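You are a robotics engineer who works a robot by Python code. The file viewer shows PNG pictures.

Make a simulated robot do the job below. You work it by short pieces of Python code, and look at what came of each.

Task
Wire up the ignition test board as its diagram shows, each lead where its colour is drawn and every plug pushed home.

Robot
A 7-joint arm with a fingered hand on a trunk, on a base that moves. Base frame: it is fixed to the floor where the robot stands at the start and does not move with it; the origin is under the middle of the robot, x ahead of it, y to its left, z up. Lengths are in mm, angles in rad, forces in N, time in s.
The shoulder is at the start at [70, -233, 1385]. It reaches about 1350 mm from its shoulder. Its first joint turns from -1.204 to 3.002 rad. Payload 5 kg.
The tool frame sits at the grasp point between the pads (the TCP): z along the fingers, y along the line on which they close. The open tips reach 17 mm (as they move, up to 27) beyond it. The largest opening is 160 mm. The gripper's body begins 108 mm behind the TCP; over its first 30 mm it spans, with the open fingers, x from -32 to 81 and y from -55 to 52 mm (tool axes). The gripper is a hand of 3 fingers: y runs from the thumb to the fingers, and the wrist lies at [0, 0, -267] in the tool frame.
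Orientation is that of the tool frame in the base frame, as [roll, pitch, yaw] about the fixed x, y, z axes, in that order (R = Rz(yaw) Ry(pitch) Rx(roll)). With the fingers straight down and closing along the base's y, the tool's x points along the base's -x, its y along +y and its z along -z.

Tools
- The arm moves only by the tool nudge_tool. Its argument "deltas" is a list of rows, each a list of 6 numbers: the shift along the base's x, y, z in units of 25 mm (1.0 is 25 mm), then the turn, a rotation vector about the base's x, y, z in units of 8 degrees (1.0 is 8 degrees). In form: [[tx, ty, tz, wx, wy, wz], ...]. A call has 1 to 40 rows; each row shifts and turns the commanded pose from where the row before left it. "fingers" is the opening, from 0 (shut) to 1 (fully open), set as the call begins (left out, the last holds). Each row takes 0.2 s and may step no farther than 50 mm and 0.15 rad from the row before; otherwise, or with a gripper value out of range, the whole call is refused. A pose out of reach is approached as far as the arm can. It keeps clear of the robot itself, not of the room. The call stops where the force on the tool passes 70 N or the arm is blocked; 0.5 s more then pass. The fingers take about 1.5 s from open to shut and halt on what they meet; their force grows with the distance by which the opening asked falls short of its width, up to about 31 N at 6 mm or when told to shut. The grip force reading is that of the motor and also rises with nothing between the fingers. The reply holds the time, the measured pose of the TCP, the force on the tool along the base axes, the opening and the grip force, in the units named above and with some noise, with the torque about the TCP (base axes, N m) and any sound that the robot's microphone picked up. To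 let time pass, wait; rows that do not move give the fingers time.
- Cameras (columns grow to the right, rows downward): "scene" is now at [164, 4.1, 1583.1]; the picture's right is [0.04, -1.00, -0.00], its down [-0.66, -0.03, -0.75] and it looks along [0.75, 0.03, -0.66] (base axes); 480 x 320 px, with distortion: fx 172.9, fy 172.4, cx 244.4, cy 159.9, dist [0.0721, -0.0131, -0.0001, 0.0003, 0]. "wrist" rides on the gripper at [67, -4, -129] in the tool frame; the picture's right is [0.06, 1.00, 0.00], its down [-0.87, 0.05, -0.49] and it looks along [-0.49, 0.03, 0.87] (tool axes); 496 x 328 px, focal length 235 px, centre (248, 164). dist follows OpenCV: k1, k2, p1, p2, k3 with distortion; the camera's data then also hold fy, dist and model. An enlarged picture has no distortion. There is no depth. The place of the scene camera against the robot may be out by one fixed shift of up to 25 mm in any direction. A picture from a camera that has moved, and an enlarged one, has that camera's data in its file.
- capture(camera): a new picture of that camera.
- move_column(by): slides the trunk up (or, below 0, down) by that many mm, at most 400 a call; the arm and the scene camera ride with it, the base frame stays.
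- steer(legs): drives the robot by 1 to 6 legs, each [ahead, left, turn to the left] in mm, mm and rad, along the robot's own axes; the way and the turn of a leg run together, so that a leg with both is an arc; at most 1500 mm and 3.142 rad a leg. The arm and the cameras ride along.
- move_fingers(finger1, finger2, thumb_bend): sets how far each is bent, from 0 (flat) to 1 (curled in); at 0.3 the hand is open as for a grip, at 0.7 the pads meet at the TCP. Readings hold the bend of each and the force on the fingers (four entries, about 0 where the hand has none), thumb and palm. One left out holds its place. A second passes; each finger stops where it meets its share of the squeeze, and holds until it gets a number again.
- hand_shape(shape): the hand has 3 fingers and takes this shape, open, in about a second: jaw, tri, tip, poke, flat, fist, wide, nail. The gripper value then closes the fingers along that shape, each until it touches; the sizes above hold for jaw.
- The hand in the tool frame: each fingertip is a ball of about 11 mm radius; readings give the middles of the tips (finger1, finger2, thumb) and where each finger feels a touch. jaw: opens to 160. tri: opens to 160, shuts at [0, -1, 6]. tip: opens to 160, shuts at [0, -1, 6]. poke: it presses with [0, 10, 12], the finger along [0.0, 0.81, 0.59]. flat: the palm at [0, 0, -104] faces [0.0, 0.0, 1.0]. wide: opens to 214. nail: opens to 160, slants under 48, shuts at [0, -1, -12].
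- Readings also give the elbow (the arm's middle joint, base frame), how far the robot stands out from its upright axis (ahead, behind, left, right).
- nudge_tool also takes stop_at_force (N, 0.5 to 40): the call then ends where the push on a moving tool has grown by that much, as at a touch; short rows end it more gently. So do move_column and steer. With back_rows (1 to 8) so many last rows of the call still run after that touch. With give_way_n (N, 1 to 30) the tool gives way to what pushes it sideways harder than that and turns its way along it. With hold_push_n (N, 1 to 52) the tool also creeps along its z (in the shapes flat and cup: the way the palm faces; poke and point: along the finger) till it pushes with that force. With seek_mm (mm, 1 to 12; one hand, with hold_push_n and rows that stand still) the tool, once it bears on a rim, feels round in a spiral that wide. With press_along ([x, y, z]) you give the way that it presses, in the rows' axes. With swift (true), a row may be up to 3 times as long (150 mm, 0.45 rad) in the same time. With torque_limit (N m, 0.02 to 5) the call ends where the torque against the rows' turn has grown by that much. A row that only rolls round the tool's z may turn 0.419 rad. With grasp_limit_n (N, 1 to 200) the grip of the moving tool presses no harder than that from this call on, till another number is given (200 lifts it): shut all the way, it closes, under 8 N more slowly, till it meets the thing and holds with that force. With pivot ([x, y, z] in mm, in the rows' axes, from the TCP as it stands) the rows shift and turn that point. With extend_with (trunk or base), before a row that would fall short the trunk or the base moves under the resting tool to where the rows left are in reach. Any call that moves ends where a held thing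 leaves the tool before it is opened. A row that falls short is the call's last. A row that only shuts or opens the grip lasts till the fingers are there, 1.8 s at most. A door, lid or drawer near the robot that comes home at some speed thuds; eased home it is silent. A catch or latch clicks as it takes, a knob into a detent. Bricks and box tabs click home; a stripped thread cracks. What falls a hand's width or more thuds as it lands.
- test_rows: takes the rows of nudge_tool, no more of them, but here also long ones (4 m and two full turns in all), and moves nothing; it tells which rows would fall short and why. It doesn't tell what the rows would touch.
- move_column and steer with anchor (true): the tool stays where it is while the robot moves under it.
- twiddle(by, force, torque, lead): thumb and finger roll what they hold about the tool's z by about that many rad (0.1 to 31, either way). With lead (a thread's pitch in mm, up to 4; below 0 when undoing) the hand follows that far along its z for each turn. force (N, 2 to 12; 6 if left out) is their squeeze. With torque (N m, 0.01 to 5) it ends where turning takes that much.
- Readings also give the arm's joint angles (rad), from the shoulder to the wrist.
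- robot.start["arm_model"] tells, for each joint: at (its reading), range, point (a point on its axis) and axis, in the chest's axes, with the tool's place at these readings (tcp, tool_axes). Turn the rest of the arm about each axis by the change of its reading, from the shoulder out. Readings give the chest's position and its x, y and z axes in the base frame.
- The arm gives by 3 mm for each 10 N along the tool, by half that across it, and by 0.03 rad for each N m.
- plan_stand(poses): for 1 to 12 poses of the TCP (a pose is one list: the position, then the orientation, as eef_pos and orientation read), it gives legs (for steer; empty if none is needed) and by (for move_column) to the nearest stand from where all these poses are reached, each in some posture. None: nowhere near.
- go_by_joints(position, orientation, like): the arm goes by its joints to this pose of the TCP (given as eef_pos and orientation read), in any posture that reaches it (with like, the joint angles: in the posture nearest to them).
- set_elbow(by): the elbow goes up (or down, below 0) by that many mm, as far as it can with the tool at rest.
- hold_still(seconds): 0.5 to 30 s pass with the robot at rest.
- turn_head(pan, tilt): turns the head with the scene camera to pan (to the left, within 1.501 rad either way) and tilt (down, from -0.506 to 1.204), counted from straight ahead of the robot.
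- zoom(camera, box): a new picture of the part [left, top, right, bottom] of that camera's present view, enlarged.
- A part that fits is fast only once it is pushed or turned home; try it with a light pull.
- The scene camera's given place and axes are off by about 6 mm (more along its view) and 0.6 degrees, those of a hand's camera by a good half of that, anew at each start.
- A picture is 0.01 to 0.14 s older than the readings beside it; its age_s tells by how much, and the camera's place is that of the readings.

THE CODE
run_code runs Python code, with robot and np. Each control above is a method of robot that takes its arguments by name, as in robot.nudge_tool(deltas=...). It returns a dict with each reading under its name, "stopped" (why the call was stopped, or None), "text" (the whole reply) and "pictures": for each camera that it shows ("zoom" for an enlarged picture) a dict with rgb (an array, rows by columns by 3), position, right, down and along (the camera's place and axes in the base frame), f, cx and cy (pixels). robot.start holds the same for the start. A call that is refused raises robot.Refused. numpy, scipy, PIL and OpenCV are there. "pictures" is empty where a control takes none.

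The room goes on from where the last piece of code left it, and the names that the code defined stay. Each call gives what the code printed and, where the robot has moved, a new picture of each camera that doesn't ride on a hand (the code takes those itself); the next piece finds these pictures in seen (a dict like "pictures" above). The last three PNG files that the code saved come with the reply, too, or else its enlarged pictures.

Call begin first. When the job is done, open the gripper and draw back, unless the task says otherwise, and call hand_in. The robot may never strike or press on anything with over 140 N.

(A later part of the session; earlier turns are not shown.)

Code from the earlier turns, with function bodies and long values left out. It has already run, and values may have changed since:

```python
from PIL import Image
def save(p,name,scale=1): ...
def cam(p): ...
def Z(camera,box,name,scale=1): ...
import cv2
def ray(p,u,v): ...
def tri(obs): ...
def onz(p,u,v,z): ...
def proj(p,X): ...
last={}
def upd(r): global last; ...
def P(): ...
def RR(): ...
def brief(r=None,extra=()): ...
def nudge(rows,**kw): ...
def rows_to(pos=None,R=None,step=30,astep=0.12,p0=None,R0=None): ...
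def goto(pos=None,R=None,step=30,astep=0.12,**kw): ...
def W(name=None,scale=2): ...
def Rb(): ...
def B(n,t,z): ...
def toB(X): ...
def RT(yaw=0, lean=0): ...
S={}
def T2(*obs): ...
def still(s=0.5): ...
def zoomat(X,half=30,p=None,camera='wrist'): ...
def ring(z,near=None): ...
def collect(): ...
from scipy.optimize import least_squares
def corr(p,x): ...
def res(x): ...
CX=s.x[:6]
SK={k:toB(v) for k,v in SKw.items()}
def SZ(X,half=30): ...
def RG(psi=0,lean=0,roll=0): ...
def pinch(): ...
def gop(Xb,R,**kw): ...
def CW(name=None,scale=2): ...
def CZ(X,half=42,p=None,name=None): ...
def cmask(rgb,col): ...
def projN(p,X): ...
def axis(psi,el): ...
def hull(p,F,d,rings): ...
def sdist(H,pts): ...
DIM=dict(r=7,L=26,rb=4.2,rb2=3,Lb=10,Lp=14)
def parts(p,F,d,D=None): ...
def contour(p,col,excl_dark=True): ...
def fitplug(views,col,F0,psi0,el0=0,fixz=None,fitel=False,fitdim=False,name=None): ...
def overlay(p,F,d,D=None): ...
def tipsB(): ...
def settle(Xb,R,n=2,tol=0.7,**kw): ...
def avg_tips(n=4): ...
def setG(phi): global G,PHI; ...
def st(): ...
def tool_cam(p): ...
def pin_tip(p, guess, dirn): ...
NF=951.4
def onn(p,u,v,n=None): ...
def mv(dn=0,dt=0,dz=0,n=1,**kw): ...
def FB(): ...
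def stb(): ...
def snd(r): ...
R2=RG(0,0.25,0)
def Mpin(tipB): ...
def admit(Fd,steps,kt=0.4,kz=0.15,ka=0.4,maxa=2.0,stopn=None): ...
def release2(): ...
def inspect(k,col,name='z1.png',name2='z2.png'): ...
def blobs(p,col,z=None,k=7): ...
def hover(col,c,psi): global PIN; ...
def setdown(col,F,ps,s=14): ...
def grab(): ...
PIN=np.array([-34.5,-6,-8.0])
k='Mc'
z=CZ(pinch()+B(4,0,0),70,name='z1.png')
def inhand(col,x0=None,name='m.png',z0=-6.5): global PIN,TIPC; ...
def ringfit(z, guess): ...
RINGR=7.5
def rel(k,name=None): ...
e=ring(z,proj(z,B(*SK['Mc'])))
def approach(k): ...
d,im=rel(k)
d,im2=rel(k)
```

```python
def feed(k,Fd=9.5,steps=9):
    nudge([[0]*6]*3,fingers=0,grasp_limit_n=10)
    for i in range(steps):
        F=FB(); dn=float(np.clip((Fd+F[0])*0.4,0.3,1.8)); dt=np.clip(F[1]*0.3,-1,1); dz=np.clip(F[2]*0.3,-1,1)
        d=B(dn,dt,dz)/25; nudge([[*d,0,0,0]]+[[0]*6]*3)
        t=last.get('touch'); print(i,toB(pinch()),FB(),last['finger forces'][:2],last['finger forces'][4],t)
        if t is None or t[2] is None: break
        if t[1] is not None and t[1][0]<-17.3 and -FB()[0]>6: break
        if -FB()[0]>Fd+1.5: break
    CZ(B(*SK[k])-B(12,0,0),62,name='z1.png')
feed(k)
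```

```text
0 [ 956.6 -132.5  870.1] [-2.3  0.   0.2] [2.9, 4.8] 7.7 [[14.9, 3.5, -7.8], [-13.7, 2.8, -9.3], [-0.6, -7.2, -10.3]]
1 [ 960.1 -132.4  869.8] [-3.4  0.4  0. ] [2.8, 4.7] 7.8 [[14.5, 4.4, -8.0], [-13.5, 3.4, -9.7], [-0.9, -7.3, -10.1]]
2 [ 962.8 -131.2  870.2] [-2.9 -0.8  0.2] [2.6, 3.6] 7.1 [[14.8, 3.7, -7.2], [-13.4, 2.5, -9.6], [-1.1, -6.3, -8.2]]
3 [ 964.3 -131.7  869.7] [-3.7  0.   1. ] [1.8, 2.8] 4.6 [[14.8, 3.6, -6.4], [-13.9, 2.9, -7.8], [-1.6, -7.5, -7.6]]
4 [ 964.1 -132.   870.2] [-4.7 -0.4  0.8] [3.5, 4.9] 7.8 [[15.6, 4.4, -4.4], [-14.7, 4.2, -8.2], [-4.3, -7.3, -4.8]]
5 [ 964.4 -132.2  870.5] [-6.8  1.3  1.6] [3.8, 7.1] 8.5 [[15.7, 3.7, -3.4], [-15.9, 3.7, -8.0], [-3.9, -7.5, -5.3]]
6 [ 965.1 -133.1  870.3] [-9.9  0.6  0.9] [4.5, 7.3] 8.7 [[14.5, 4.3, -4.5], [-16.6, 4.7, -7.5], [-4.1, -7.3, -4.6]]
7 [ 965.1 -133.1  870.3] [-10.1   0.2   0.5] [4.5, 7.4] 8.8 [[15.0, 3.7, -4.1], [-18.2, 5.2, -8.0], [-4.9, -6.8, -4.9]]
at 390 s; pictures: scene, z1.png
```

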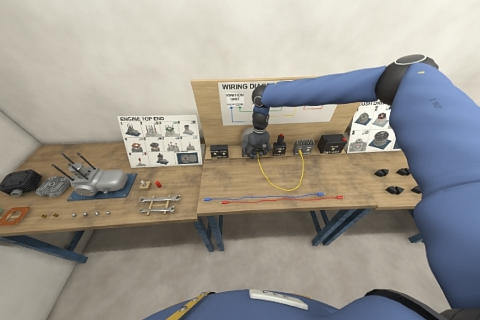

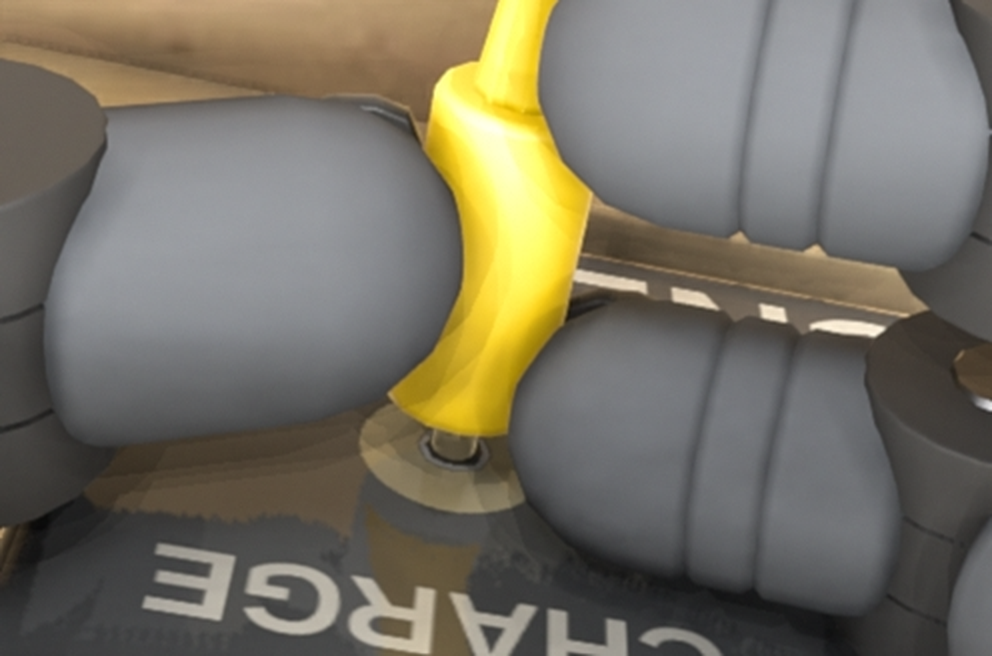

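```python
def letgo1():
    for i in range(3):
        F=FB()
        if -F[0]<2.5: break
        d=B(F[0]*0.35,F[1]*0.3,F[2]*0.2)/25; nudge([[*d,0,0,0]]+[[0]*6]*3)
    nudge([[0]*6]*5,fingers=24/160); stb()
    mv(-6,0,0,n=1); mv(-15,0,48,n=5); stb()
def regrip(k,col,roll=0.0,f1=0.52,lean=0.25):
    global PIN,R2
    s_=SK[k]
    nudge([[0]*6],grasp_limit_n=14)
    upd(robot.move_fingers(finger1=f1,finger2=0.64,thumb_bend=0.64))
    setG(34); PIN=np.array([-8,3.0,1.8]); R2=RG(0,lean,roll)
    gop([905,s_[1],908],R2,step=10); still()
    z=CZ(B(*s_)-B(20,0,0),55)
    F,ps=fitplug([z],col,[NF-7,s_[1],s_[2]],0,fixz=s_[2],name='z2.png')
    n0=float(np.clip(F[0],942.5,952))-32
    gop([n0-1,s_[1],885],R2,step=8)
    settle([n0,s_[1]+0.2,s_[2]-2.2],R2,n=3,step=5); st()
    ims=[CZ(B(*s_)-B(25,0,0),70)['rgb']]
    upd(robot.move_fingers(finger2=0.78,thumb_bend=0.78)); still(); st(); print(FB())
    ims.append(CZ(B(*s_)-B(25,0,0),70)['rgb'])
    Image.fromarray(np.hstack(ims)).resize((1488,492)).save('m.png')
letgo1(); regrip('Mc','y')
```

```text
pin [ 962.4 -132.   869.1] F [0.6 0.3 0.4] ff [0.0, 0.0, 0.0, 0.0, 0.0, 0.0] w 22.7 None []
pin [ 944.6 -133.2  918.9] F [-0.   0.8 -0.6] ff [0.0, 0.1, 0.0, 0.1, 0.0, 0.1] w 23.0 None []
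front [ 944.3 -131.   872.1] psi 1.6 el 0.0 rms 0.25 [327] 
[ 912.2 -130.5  870.3] F [0.48, 0.23, 0.04] ff [0.0, 0.0, 0.0, 0.0, 0.0, 0.0] touch None tips [[15.3, 47.1, 6.0], [-15.2, 21.7, 6.3], [0.1, -23.1, 5.6]] w 57.6 None
[ 912.4 -130.4  870.3] F [1.0, 0.99, -0.33] ff [0.1, 7.3, 0.0, 0.1, 6.0, 0.0] touch [None, [-13.7, 6.1, 3.7], [-6.5, 1.6, 1.8]] tips [[15.3, 47.1, 6.0], [-14.9, 12.9, 4.3], [0.0, -6.5, 0.7]] w 39.6 None
[ 1.2  0.8 -0.3]
at 406 s; pictures: scene, z2.png, m.png
```

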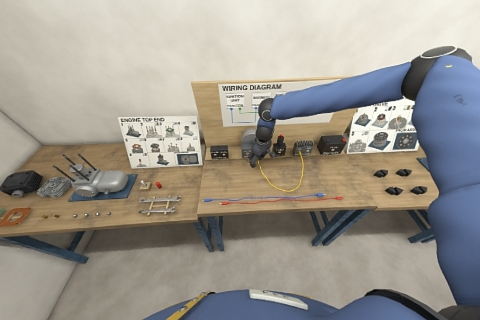

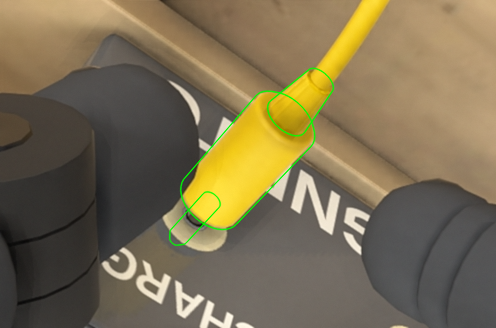

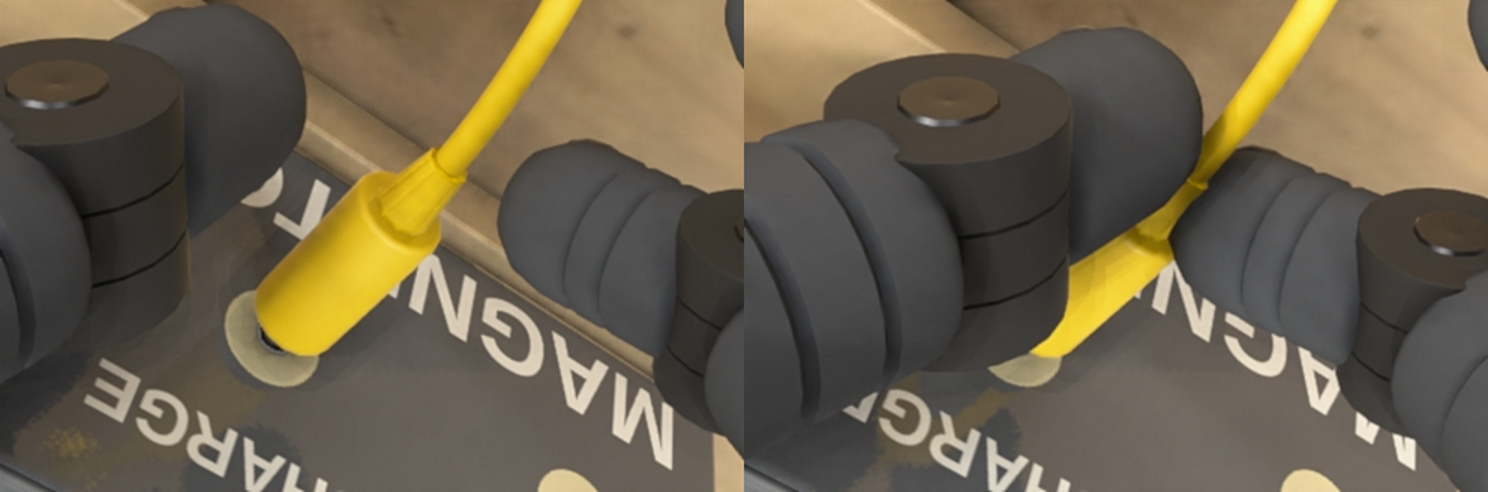

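```python
def pushhome(Fd=22,steps=14):
    cnt=0
    for i in range(steps):
        F=FB(); dn=float(np.clip((Fd+F[0])*0.4,-2,2)); dt=np.clip(F[1]*0.4,-2,2); dz=np.clip(F[2]*0.15,-1,1)
        d=B(dn,dt,dz)/25; r=nudge([[*d,0,0,0]]+[[0]*6]*3)
        ex=[l for l in r['text'].split('\n') if 'sound' in l or 'click' in l]
        print(i,toB(pinch()),FB(),last['finger forces'][1],last['finger forces'][4],(last.get('touch') or [0])[1:],ex,r['stopped'] or '')
        if min(last['finger forces'][4],last['finger forces'][1])<1.5: print('lost grip'); break
        if toB(pinch())[0]>927: print('too far'); break
        if -FB()[0]>Fd-2.5:
            cnt+=1
            if cnt>=2: break
pushhome(); release2(); z=inspect('Mc','y')
```

```text
0 [ 912.7 -130.7  871.1] [-1.4  0.9 -0.3] 8.1 6.2 [[-13.5, 6.2, 4.2], [-5.9, 1.8, 2.3]] [] 
1 [ 912.8 -129.1  870.4] [-5.4  0.7  0.2] 8.8 7.3 [[-12.7, 6.4, 4.5], [-7.2, 2.6, 1.9]] [] 
2 [ 915.5 -129.1  870.8] [-9.5 -0.  -0. ] 9.7 7.9 [[-14.3, 7.1, 4.0], [-7.2, 1.6, 2.0]] [] 
3 [ 914.9 -129.3  871.2] [-11.5  -0.1   0.3] 10.2 8.7 [[-14.8, 8.4, 4.4], [-7.1, 1.2, 2.3]] [] 
4 [ 914.  -130.7  870.2] [-14.4  -1.2   0.4] 10.5 10.1 [[-13.9, 7.9, 4.1], [-6.9, 2.5, 1.9]] [] 
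5 [ 917.6 -130.9  870.1] [-18.2  -0.9   0.6] 12.0 11.6 [[-15.2, 8.1, 3.8], [-7.7, 1.4, 2.4]] [] 
6 [ 918.9 -131.9  870.5] [-19.3  -0.6  -0.1] 12.8 11.2 [[-14.8, 9.1, 4.3], [-8.5, 2.1, 1.6]] [] 
7 [ 919.6 -131.6  870. ] [-20.9  -1.8   1. ] 13.2 12.8 [[-16.3, 10.5, 3.9], [-8.1, 1.5, 2.4]] [] 
8 [ 918.7 -130.7  870. ] [-20.6  -0.7   0.5] 13.3 10.9 [[-16.4, 10.0, 3.7], [-8.3, 2.1, 2.3]] [] 
pin [ 916.3 -131.   871.9] F [-1.6  0.2 -1.5] ff [0.0, 8.5, 0.0, 0.1, 6.3, 0.0] w 37.6 None []
pin [ 916.6 -131.1  872.2] F [-0.7  0.2 -0.5] ff [0.1, 0.0, 0.0, 0.0, 0.1, 0.1] w 55.1 None []
pin [ 906.8 -131.2  900.4] F [0.  0.2 1.2] ff [0.1, 0.0, 0.0, 0.0, 0.0, 0.1] w 55.1 None []
front [ 948.1 -130.1  872.1] psi -1.1 el 0.0 rms 0.13 [518] 
gap 3.3
at 421 s; pictures: scene, z1.png, z2.png
```

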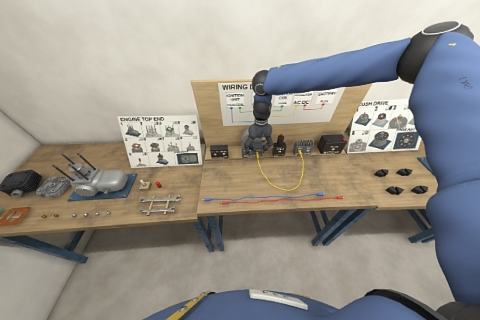

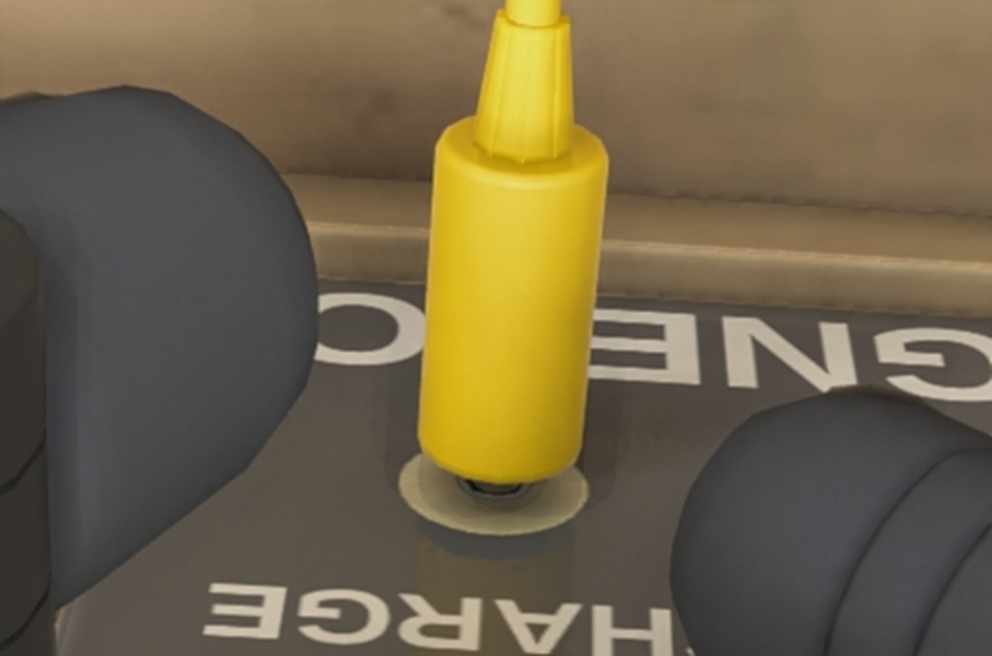

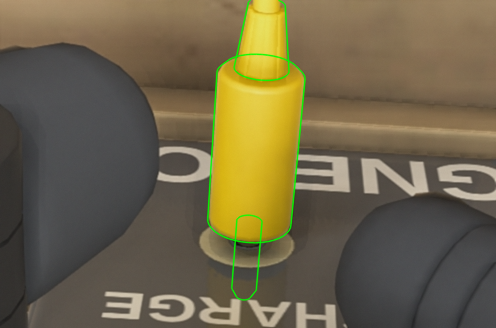

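```python
def pushhome(Fd=30,steps=18):
    cnt=0
    for i in range(steps):
        F=FB(); dn=float(np.clip((Fd+F[0])*0.4,-2,2)); dt=np.clip(F[1]*0.4,-2,2); dz=np.clip(F[2]*0.15,-1,1)
        d=B(dn,dt,dz)/25; r=nudge([[*d,0,0,0]]+[[0]*6]*3)
        ex=[l for l in r['text'].split('\n') if 'sound' in l or 'click' in l]
        n=toB(pinch())[0]; f=-FB()[0]
        print(i,toB(pinch()),FB(),last['finger forces'][1],last['finger forces'][4],(last.get('touch') or [0])[1:],ex,r['stopped'] or '')
        if min(last['finger forces'][4],last['finger forces'][1])<1.5: print('lost grip'); break
        if n>928: print('too far'); break
        if f>Fd-2.5 or (f>24 and n>922.5):
            cnt+=1
            if cnt>=3: break
regrip('Mc','y'); pushhome(); release2(); z=inspect('Mc','y')
```

```text
front [ 947.6 -131.5  872.1] psi -1.0 el 0.0 rms 0.17 [305] 
[ 917.1 -131.4  869.4] F [-0.12, 0.15, 0.22] ff [0.0, 0.0, 0.1, 0.0, 0.0, 0.0] touch None tips [[15.3, 47.1, 6.0], [-15.3, 23.9, 5.4], [0.2, -24.0, 5.8]] w 57.0 None
[ 917.  -131.4  869.6] F [0.5, -1.16, 0.09] ff [0.1, 7.0, 0.0, 0.0, 7.7, 0.0] touch [None, [-14.3, 7.9, 3.4], [-7.3, 1.4, 1.7]] tips [[15.3, 47.1, 6.0], [-15.2, 15.2, 3.9], [-0.5, -2.8, 2.0]] w 37.8 None
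[ 0.3 -1.2  0.1]
0 [ 917.1 -129.9  869.4] [-4.2 -1.5  0.5] 8.1 9.0 [[-14.7, 7.7, 4.5], [-8.3, 1.7, 2.3]] [] 
1 [ 918.  -131.5  870.1] [-8.5 -2.4 -0.3] 9.1 11.2 [[-14.4, 9.6, 3.9], [-8.2, 2.0, 2.2]] [] 
2 [ 918.4 -130.8  870.7] [-10.9  -1.9   0.1] 9.9 11.5 [[-16.1, 10.3, 4.6], [-8.8, 2.4, 2.2]] [] 
3 [ 919.6 -131.8  870. ] [-15.4  -1.7   0.4] 11.1 12.7 [[-16.2, 10.8, 3.8], [-8.1, 3.3, 1.6]] [] 
4 [ 923.7 -133.1  868.8] [-12.8  -1.5   0. ] 10.6 10.0 [[-15.9, 10.8, 4.7], [-6.8, 2.9, 0.5]] [] 
5 [ 924.2 -134.4  869.2] [-15.8  -1.2   0.2] 11.9 11.7 [[-15.5, 11.3, 4.0], [-8.5, 2.9, 0.7]] [] 
6 [ 924.4 -134.6  869.1] [-19.3  -1.2   0.3] 12.7 13.1 [[-16.4, 11.9, 4.2], [-7.9, 3.3, 0.3]] [] 
7 [ 925.5 -135.4  869.6] [-24.1  -2.3   1.4] 13.4 16.4 [[-16.3, 13.3, 4.0], [-7.0, 4.4, 0.6]] [] 
8 [ 927.2 -136.8  869.6] [-25.3  -1.4   0. ] 12.9 18.3 [[-15.1, 15.3, 2.3], [-8.5, 4.9, -0.8]] [] 
9 [ 928.2 -137.4  868.7] [-27.8  -3.2   0.2] 12.2 24.0 [[-15.0, 16.7, 1.9], [-8.3, 7.5, -1.6]] [] 
too far
pin [ 923.2 -138.1  869. ] F [-0.8  2.9 -0.2] ff [0.0, 8.1, 0.1, 0.1, 3.9, 0.0] w 34.4 None []
pin [ 922.9 -137.9  869.3] F [-1.2  2.2 -1. ] ff [0.1, 4.2, 0.1, 0.1, 0.1, 0.0] w 52.6 None []
pin [ 912.3 -139.3  901.3] F [-0.1  0.2  1. ] ff [0.1, 0.1, 0.0, 0.1, 0.0, 0.0] w 55.1 None []
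front [ 952.  -130.2  872.1] psi 1.1 el 0.0 rms 0.14 [522] 
gap -0.6
at 447 s; pictures: scene, m.png, z1.png, z2.png
```

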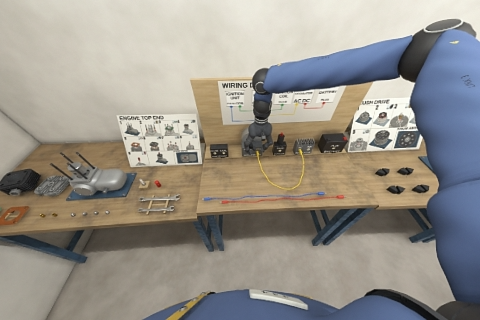

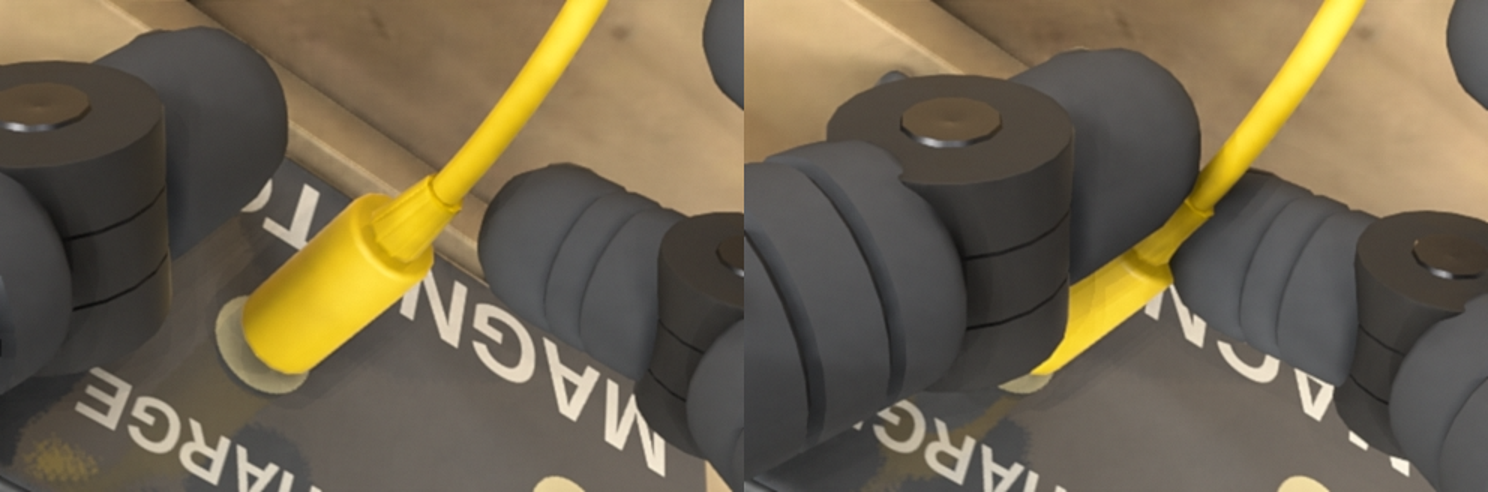

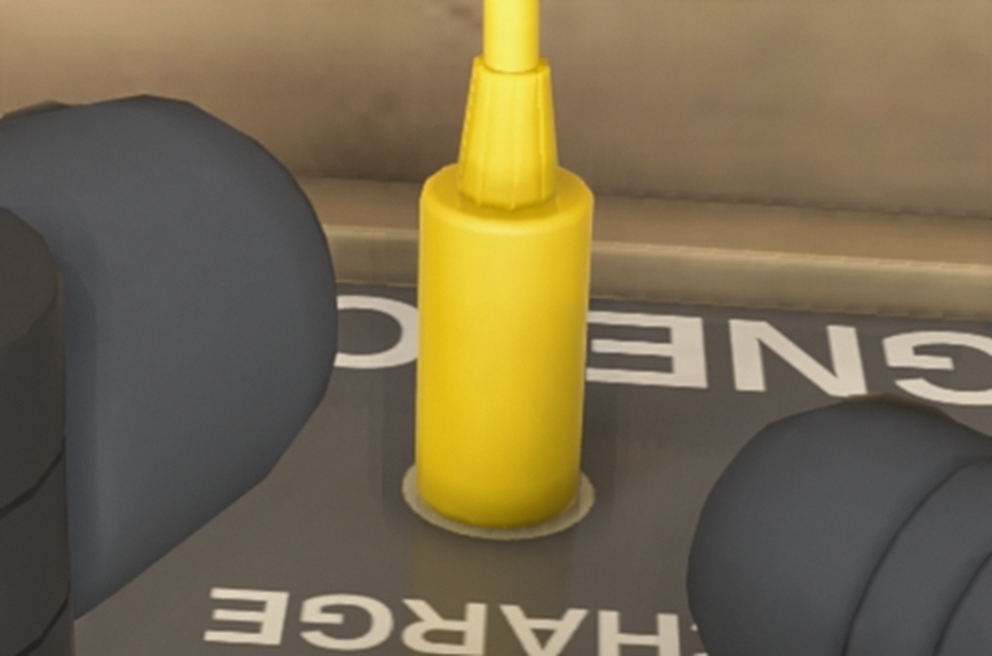

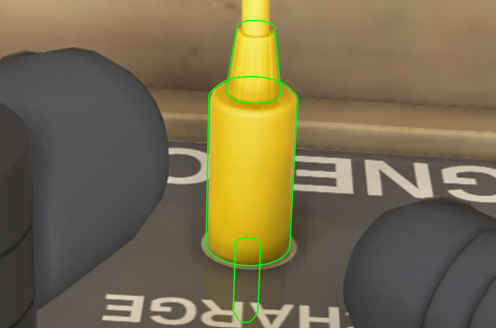

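```python
goto(B(860,-130,990),RT(0,0)); goto(B(760,250,1080),RT(0.8,0))
def topview(name='m.png',box=(170,120,380,230)):
    z=robot.zoom(camera='scene',box=list(box))['pictures']['zoom']
    l,t,r,b=box; m=(l+r)/2
    zs=[robot.zoom(camera='scene',box=[l,t,m+8,b])['pictures']['zoom'],robot.zoom(camera='scene',box=[m-8,t,r,b])['pictures']['zoom']]
    k=1.5; ns=np.arange(1000,590,-1/k); ts=np.arange(230,-700,-1/k)
    T,N=np.meshgrid(ts,ns); X=Rb().apply(np.c_[N.ravel(),T.ravel(),np.full(N.size,823.)]); out=np.zeros((*N.shape,3),np.uint8)
    for p in [z]+zs:
        uv=(projN(p,X)-0.5).reshape(*N.shape,2).astype(np.float32); h,w=p['rgb'].shape[:2]
        ok=(uv[...,0]>0)&(uv[...,0]<w-1)&(uv[...,1]>0)&(uv[...,1]<h-1)
        out[ok]=cv2.remap(p['rgb'],uv[...,0],uv[...,1],cv2.INTER_LINEAR)[ok]
    for n in range(600,1001,100):
        y=int((1000-n)*k); cv2.line(out,(0,y),(14,y),(255,255,255),1); cv2.putText(out,str(n),(16,y+4),0,0.45,(255,255,255),1)
        for t in range(200,-701,-100): cv2.drawMarker(out,(int((230-t)*k),y),(255,255,255),cv2.MARKER_CROSS,7,1)
    for t in range(200,-701,-100): cv2.putText(out,str(t),(int((230-t)*k)-14,out.shape[0]-20),0,0.45,(255,255,255),1)
    Image.fromarray(out).save(name)
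topview()
```

```text
at 452 s; pictures: scene, m.png
```

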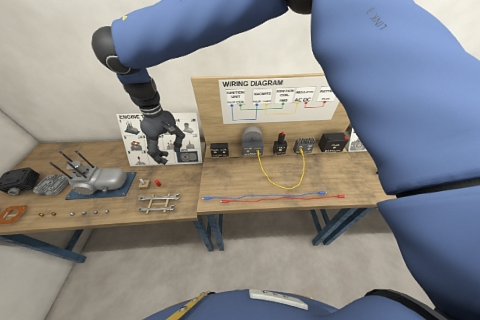

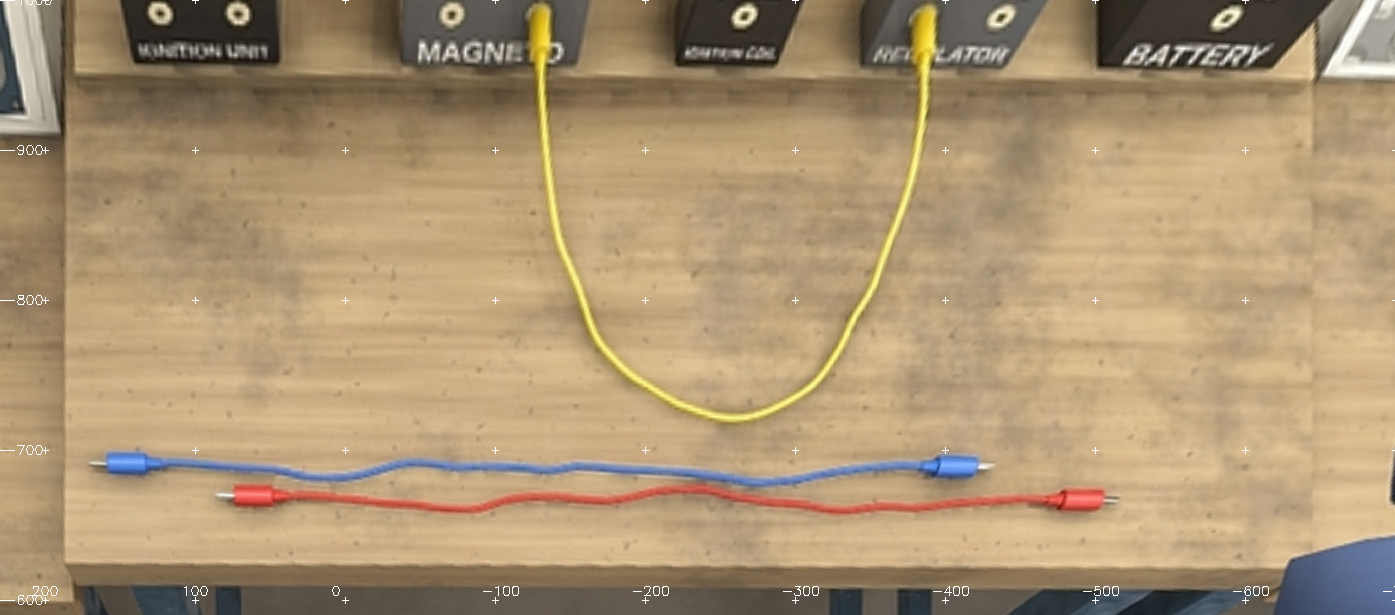

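```python
upd(robot.hand_shape(shape='nail')); nudge([[0]*6]*2,fingers=28/160,grasp_limit_n=6)
Fb,psb=hover('b',[691,146],1.57)
Fb,psb=setdown('b',Fb,psb,s=13.5)
```

```text
front [689.9 156.4 826.8] psi 90.1 el 0.0 rms 0.26 [410] 
front [689.9 156.4 826.8] psi 90.1 el 0.0 rms 0.26 [410] 
front [687.8 157.3 826.8] psi 90.1 el 0.0 rms 0.27 [409] 
[687.6 142.7 825.5] F [0.08, -0.09, 0.11] ff [0.2, 1.5, 0.0, 0.1, 1.1, 0.0] touch [None, [-18.6, 19.0, -1.3], [0.1, -26.5, -0.7]] tips [[15.0, 24.8, -12.3], [-14.5, 24.4, -11.4], [-0.8, -26.2, -12.5]] w 29.0 None
target [687.8 143.8 826.8]
at 466 s; pictures: scene, z1.png, z2.png
```

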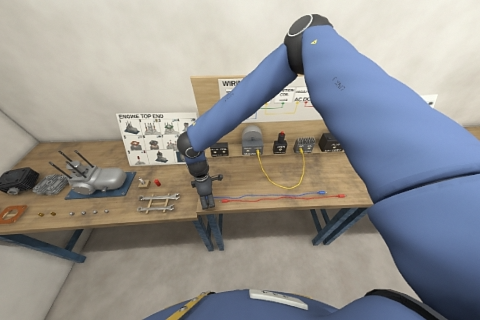

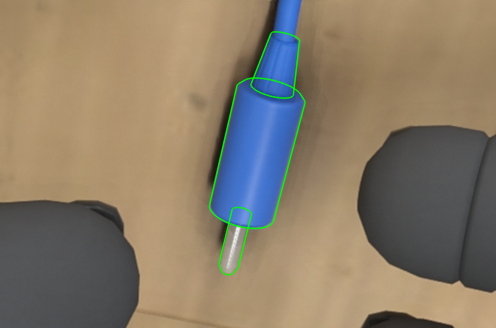

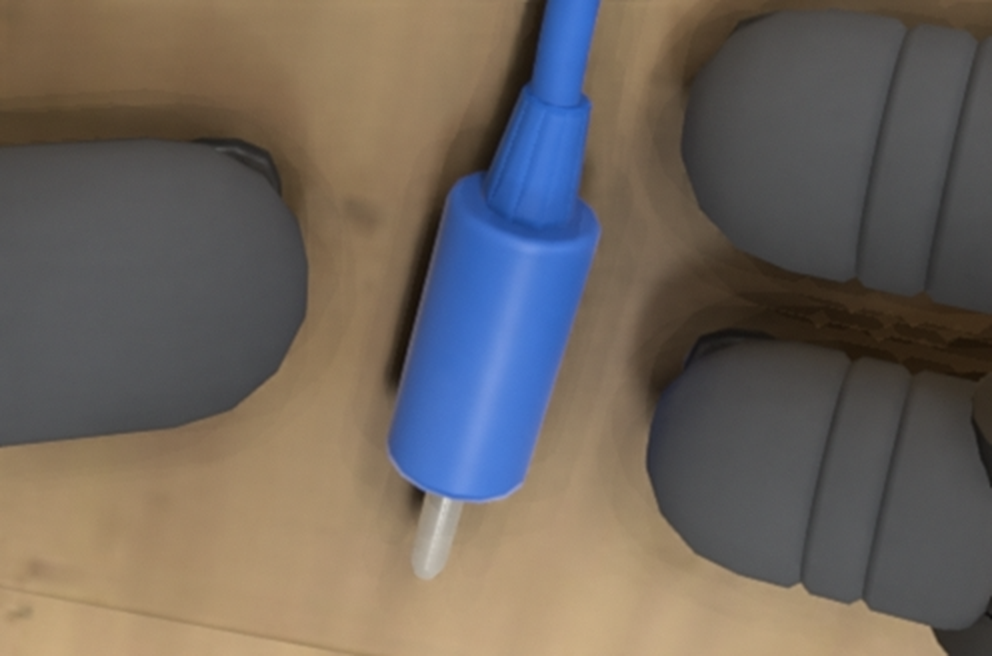

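```python
grab()
```

```text
[687.6 142.8 825.8] F [-0.17, -0.66, 2.9] ff [1.0, 1.8, 0.0, 0.0, 0.0, 0.1] touch [[10.8, 17.7, -1.3], [-17.5, 18.2, -1.8], None] tips [[15.3, 24.3, -11.1], [-15.4, 23.8, -11.7], [-0.8, -26.2, -12.5]] w 27.5 None
[687.2 142.6 825.1] F [-0.26, -0.02, 3.76] ff [2.8, 3.6, 0.1, 0.1, 6.6, 0.0] touch [[14.6, 5.0, -7.4], [-15.7, 4.9, -7.8], [-0.9, -7.8, -9.8]] tips [[14.8, 11.3, -12.3], [-14.6, 12.1, -12.4], [-0.5, -16.7, -12.3]] w 5.3 None
[688.8 143.  835.8] F [0.3, -0.09, -0.28] ff [2.0, 2.4, 0.0, 0.0, 4.9, 0.0] touch [[15.7, 2.8, -9.0], [-14.4, 3.1, -9.1], [-0.9, -7.1, -9.4]] tips [[15.1, 10.6, -11.4], [-14.6, 12.1, -12.4], [-0.5, -16.7, -12.3]] w 4.9 None
at 471 s; pictures: scene, m.png
```

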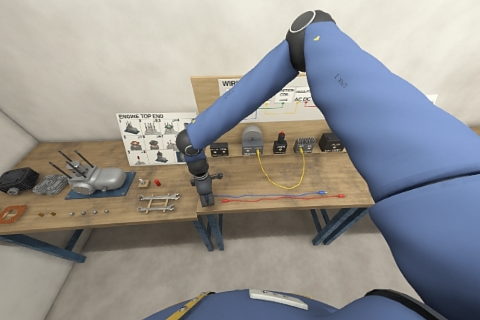

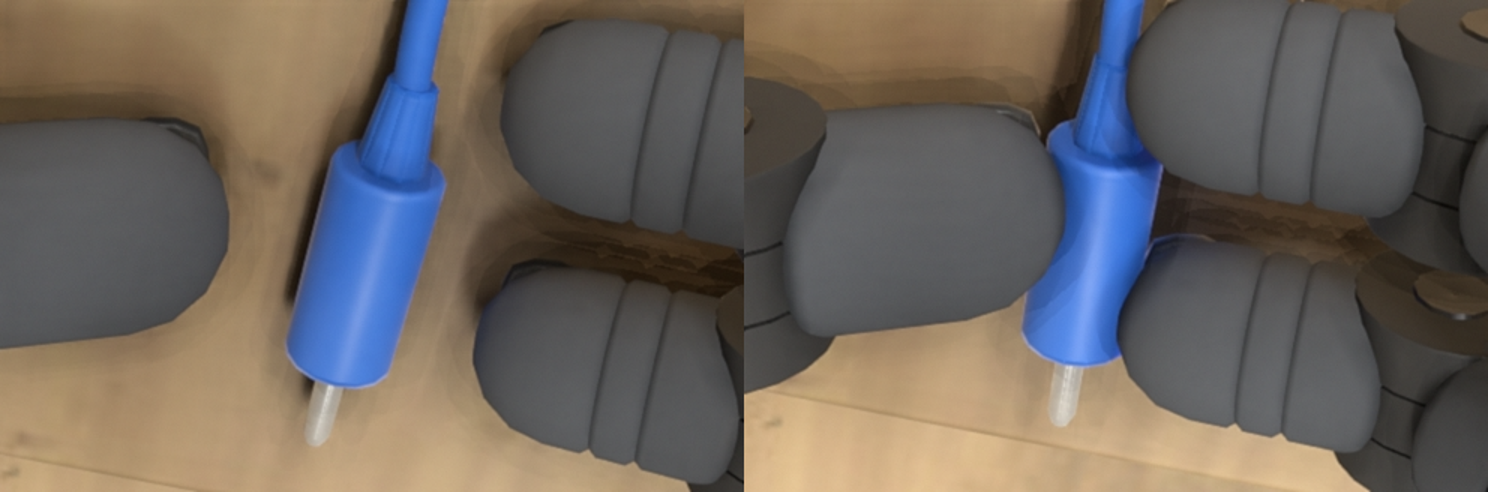

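```python
nudge([[0]*6]*3,fingers=0,grasp_limit_n=8)
setG(4); PIN=np.array([-35,-4,-7.0])
gop([700,185,930],RG(1.45,0,0),step=10,astep=0.08); st()
gop([800,175,920],RG(0.8,0,0),step=10,astep=0.08); st()
gop([880,125,885],RG(0.1,0,0),step=10,astep=0.08); st()
k='IUp'
gop([925,SK[k][1],873],RG(0,0,0),step=8); st()
xh,Fh,dh=inhand('b',x0=[-21,-3,-7,0.07,0.0])
```

```text
[699.3 183.  930.1] F [-0.1, 0.2, -0.1] ff [2.3, 3.7, 0.1, 0.1, 6.7, 0.0] touch [[15.3, 2.7, -7.6], [-13.9, 2.9, -9.0], [-0.9, -7.6, -9.9]] tips [[15.5, 11.2, -11.9], [-15.5, 12.0, -11.1], [-0.1, -15.9, -12.9]] w 4.1 None
[801.5 178.4 920.2] F [-0.3, 0.0, -0.3] ff [2.2, 3.6, 0.0, 0.0, 6.5, 0.0] touch [[14.7, 2.5, -8.9], [-14.0, 3.2, -9.3], [-0.7, -7.5, -10.2]] tips [[15.5, 11.2, -11.9], [-15.5, 12.0, -11.1], [-0.1, -15.9, -12.9]] w 3.9 None
[879.8 124.8 883.8] F [0.5, 0.2, -0.1] ff [2.0, 3.6, 0.0, 0.1, 6.1, 0.0] touch [[14.6, 2.8, -7.2], [-13.9, 3.1, -9.6], [-0.7, -7.3, -10.0]] tips [[15.0, 9.6, -12.3], [-15.5, 12.0, -11.1], [-0.1, -15.9, -12.9]] w 4.1 None
[924.6 112.8 874.9] F [-0.3, -0.3, 0.4] ff [2.0, 3.5, 0.0, 0.1, 6.0, 0.0] touch [[14.7, 2.3, -6.6], [-14.3, 3.3, -9.0], [-1.2, -6.5, -9.7]] tips [[15.0, 9.6, -12.3], [-15.5, 12.0, -11.1], [-0.1, -15.9, -12.9]] w 4.1 None
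inhand front [-22.8  -6.   -6.3] tip [-36.3  -7.3  -6.2] phi 5.5 el -0.3 rms 0.12 208
at 484 s; pictures: scene, m.png
```

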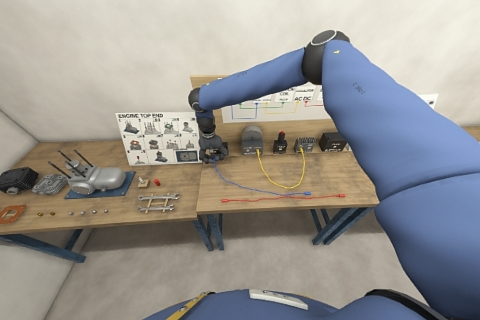

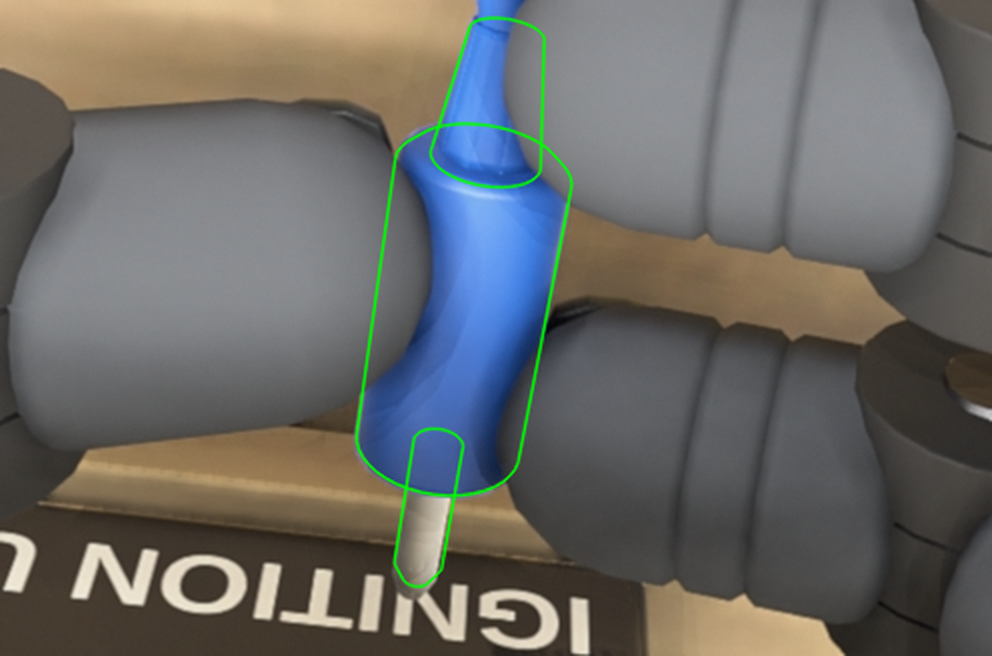

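```python
# sign's edge next to the board: plane from wrist picture 'a', two rays from the head camera
pa_=corr(S['a'],CX); o,d1=ray(pa_,604/2,395/2); _,d2=ray(pa_,632/2,656/2); nrm=np.cross(d1,d2)
for u,v in [(604,395),(618,520),(632,656)]:
    o,d=ray(pa_,u/2,v/2); ob,db=toB(o),toB(d); print([ob+db*(t-ob[1])/db[1] for t in (185,195)])
zs=robot.zoom(camera='scene',box=[160,100,250,180])['pictures']['zoom']; save(zs,'z1.png',2)
```

```text
[array([918.3, 185. , 833.9]), array([940.5, 195. , 804.1])]
[array([959., 185., 910.]), array([985.7, 195. , 888.4])]
[array([994.6, 185. , 971.4]), array([1025. ,  195. ,  956.4])]
at 486 s; pictures: z1.png
```

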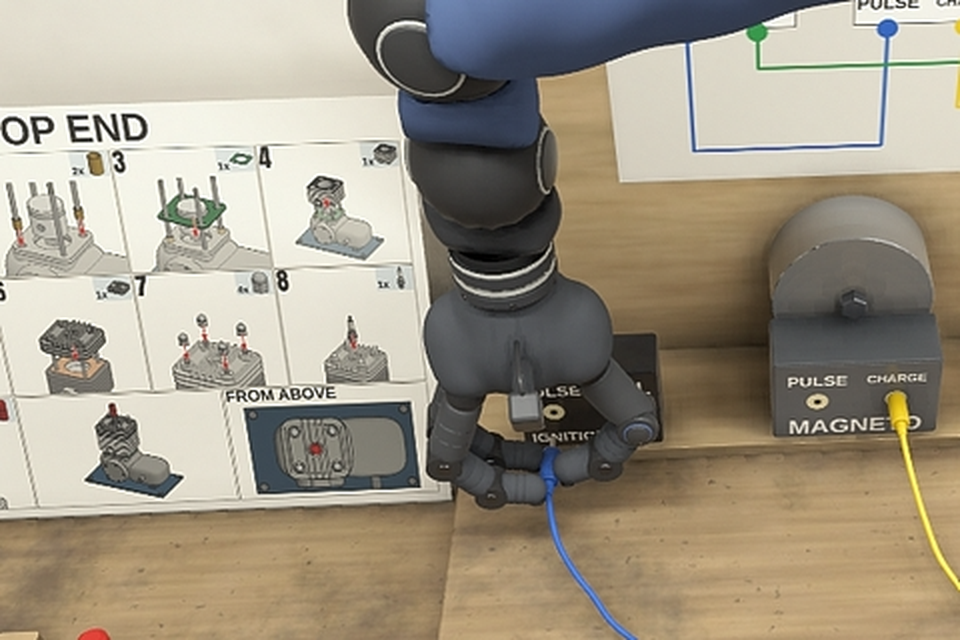

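```python
xh,Fh,dh=inhand('b',x0=[-21,-3,-8,0.07,0.0],z0=-8.5,name=None)
TIPC=TIPC+np.array([0,0.7,0])
gop([932,SK[k][1],873],RG(0,0,0.2),step=5,astep=0.05)
d=approach(k); st()
```

```text
inhand front [-21.9  -6.2  -7.3] tip [-35.3  -7.6  -6.6] phi 5.8 el -3.2 rms 0.17 193
hole [951.4 110.3 873.8] score 59 tip [932.7 109.7 872.6] d [18.7  0.6  1.2] F [-0.5 -0.2 -0.3]
hole [951.4 109.7 873.4] score 59 tip [943.5 109.3 872.6] d [7.9 0.4 0.8] F [-0.2  0.1  0. ]
hole [951.4 110.1 874.3] score 54 tip [947.7 110.  873.6] d [3.7 0.1 0.7] F [-0.3 -0.3 -0.2]
pin [954.9 109.6 872.1] F [-1.7 -0.8 -0.1] ff [2.8, 3.8, 0.0, 0.1, 6.2, 0.1] w 3.6 stopped in row 7: the force on the tool changed by as much as was asked; the commanded pose now lies on the row's line, as far along as the tool got []
hole [951.4 109.9 874.2] score 55 tip [954.3 109.6 873.5] d [-2.9  0.3  0.7] F [-2.3 -0.1  0.5]
[955.  109.5 872.2] F [-2.24, -0.52, 0.5] ff [2.8, 3.7, 0.0, 0.1, 6.2, 0.0] touch [[14.3, 2.6, -4.1], [-13.0, 2.9, -9.8], [-1.9, -7.0, -8.2]] tips [[15.0, 9.6, -12.3], [-14.9, 11.5, -10.7], [-0.1, -15.9, -12.9]] w 3.6 None
at 494 s; pictures: scene, m.png
```

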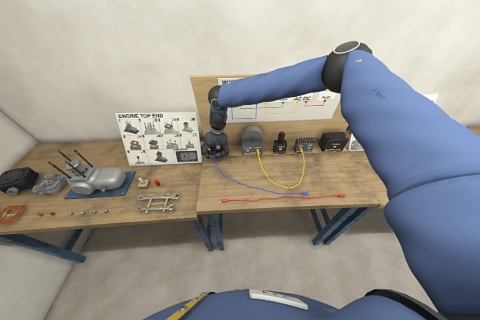

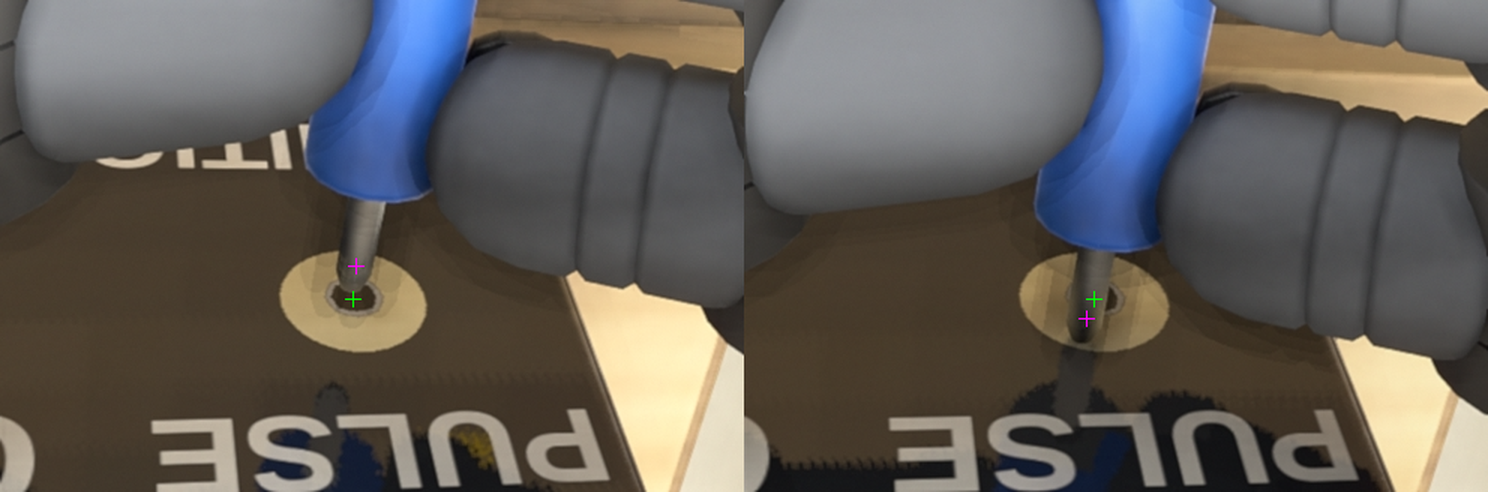

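```python
def retip(k,u,v):
    # pin touches the face at pixel (u,v) of the 496-px view used by rel()
    global TIPC,PIN
    z=CZ(B(*SK[k])-B(6,0,0),55); tp=B(*onn(z,u,v))
    TIPC=np.array([z['right'],z['down'],z['along']])@(tp-z['position']); PIN=RR().inv().apply(tp-P()); print('PIN',PIN)
retip(k,(1081-744)/1.5,333/1.5)
d,im=rel(k)
mv(-2.5); mv(0,d[1],d[2],n=3); d,im=rel(k)
if np.hypot(d[1],d[2])>1.0: mv(0,d[1],d[2]); d,im=rel(k)
mv(d[0]+3,0,0,n=6,stop_at_force=2.5); stb(); d,im2=rel(k)
Image.fromarray(np.hstack([im,im2])).resize((1488,492),Image.LANCZOS).save('m.png'); st()
```

```text
PIN [-31.7  -7.5 -13.5]
hole [951.4 109.9 874.2] score 56 tip [951.4 107.9 878.9] d [-0.   2.  -4.8] F [-2.1 -0.1 -0.1]
hole [951.4 111.1 874.3] score 52 tip [950.  110.6 874.7] d [ 1.4  0.5 -0.4] F [ 0.1 -0.1 -0. ]
pin [952.4 108.4 874.3] F [-0.1 -0.1 -0.6] ff [2.6, 3.8, 0.0, 0.0, 5.3, 0.0] w 3.6 None []
hole [951.4 110.8 873.5] score 57 tip [953.2 110.  873.9] d [-1.8  0.8 -0.4] F [-0.4  0.4 -0.4]
[952.4 108.4 874.5] F [-0.52, 0.35, -0.42] ff [2.6, 3.7, 0.1, 0.0, 5.2, 0.1] touch [[14.0, 2.1, -3.2], [-15.4, 3.4, -8.8], [-1.2, -7.1, -9.2]] tips [[15.0, 9.6, -12.3], [-14.6, 12.2, -10.9], [-0.1, -15.9, -12.9]] w 3.5 None
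at 499 s; pictures: scene, m.png
```

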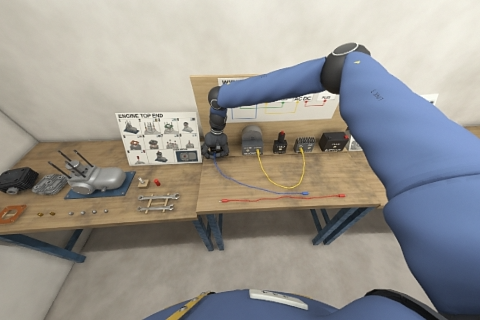

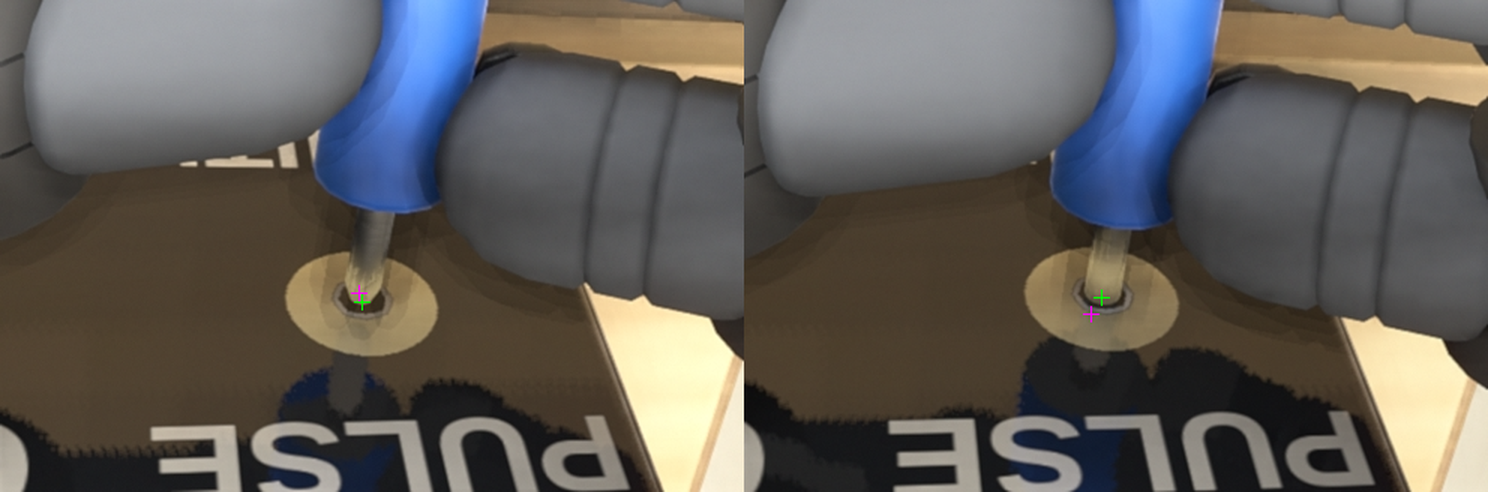

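```python
mv(2,0.3,1.5,n=2); still(); st()
mv(1.5,0,2,n=2); still(); st()
feed(k)
```

```text
[954.9 110.5 875.9] F [-2.63, -1.39, -0.58] ff [3.0, 2.8, 0.0, 0.1, 6.5, 0.0] touch [[14.8, 2.4, -3.4], [-13.9, 3.6, -8.4], [-1.4, -6.3, -6.3]] tips [[15.0, 9.6, -12.3], [-14.8, 11.2, -11.9], [-0.1, -15.9, -12.9]] w 3.4 None
[956.3 108.8 876.8] F [-3.81, -1.87, -1.55] ff [4.0, 2.7, 0.0, 0.1, 7.4, 0.0] touch [[12.7, 1.8, -4.4], [-13.5, 3.0, -6.3], [-4.3, -8.5, -5.0]] tips [[15.0, 9.6, -12.3], [-14.8, 11.2, -11.9], [-0.1, -15.9, -12.9]] w 2.7 None
0 [958.  108.6 876.5] [-2.5 -0.9 -0.4] [5.0, 3.7] 9.1 [[12.7, 1.8, -4.2], [-12.6, 3.0, -5.9], [-3.6, -8.0, -5.2]]
1 [959.1 108.5 877.2] [-4.5 -1.  -1.1] [5.1, 3.6] 9.3 [[12.3, 2.3, -4.4], [-12.8, 1.9, -7.4], [-3.3, -8.2, -4.7]]
2 [960.  109.2 876.9] [-6.5 -0.7  0.3] [5.1, 4.5] 9.2 [[12.0, 2.4, -3.8], [-14.0, 3.8, -6.8], [-4.7, -6.5, -4.4]]
3 [961.3 108.1 877.6] [-8.7 -0.7 -0.4] [5.4, 4.8] 9.9 [[10.8, 2.3, -3.7], [-16.1, 4.0, -8.3], [-3.7, -7.2, -4.7]]
4 [961.4 108.1 877.5] [-9.  -0.6  0.8] [5.6, 5.5] 9.9 [[11.3, 1.9, -3.2], [-15.9, 4.1, -8.1], [-4.2, -6.6, -5.2]]
5 [962.3 107.2 877.3] [-10.1  -0.7   0. ] [5.9, 6.4] 10.1 [[11.3, 2.1, -4.3], [-17.6, 5.5, -9.2], [-4.2, -6.7, -5.9]]
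at 508 s; pictures: scene, z1.png
```

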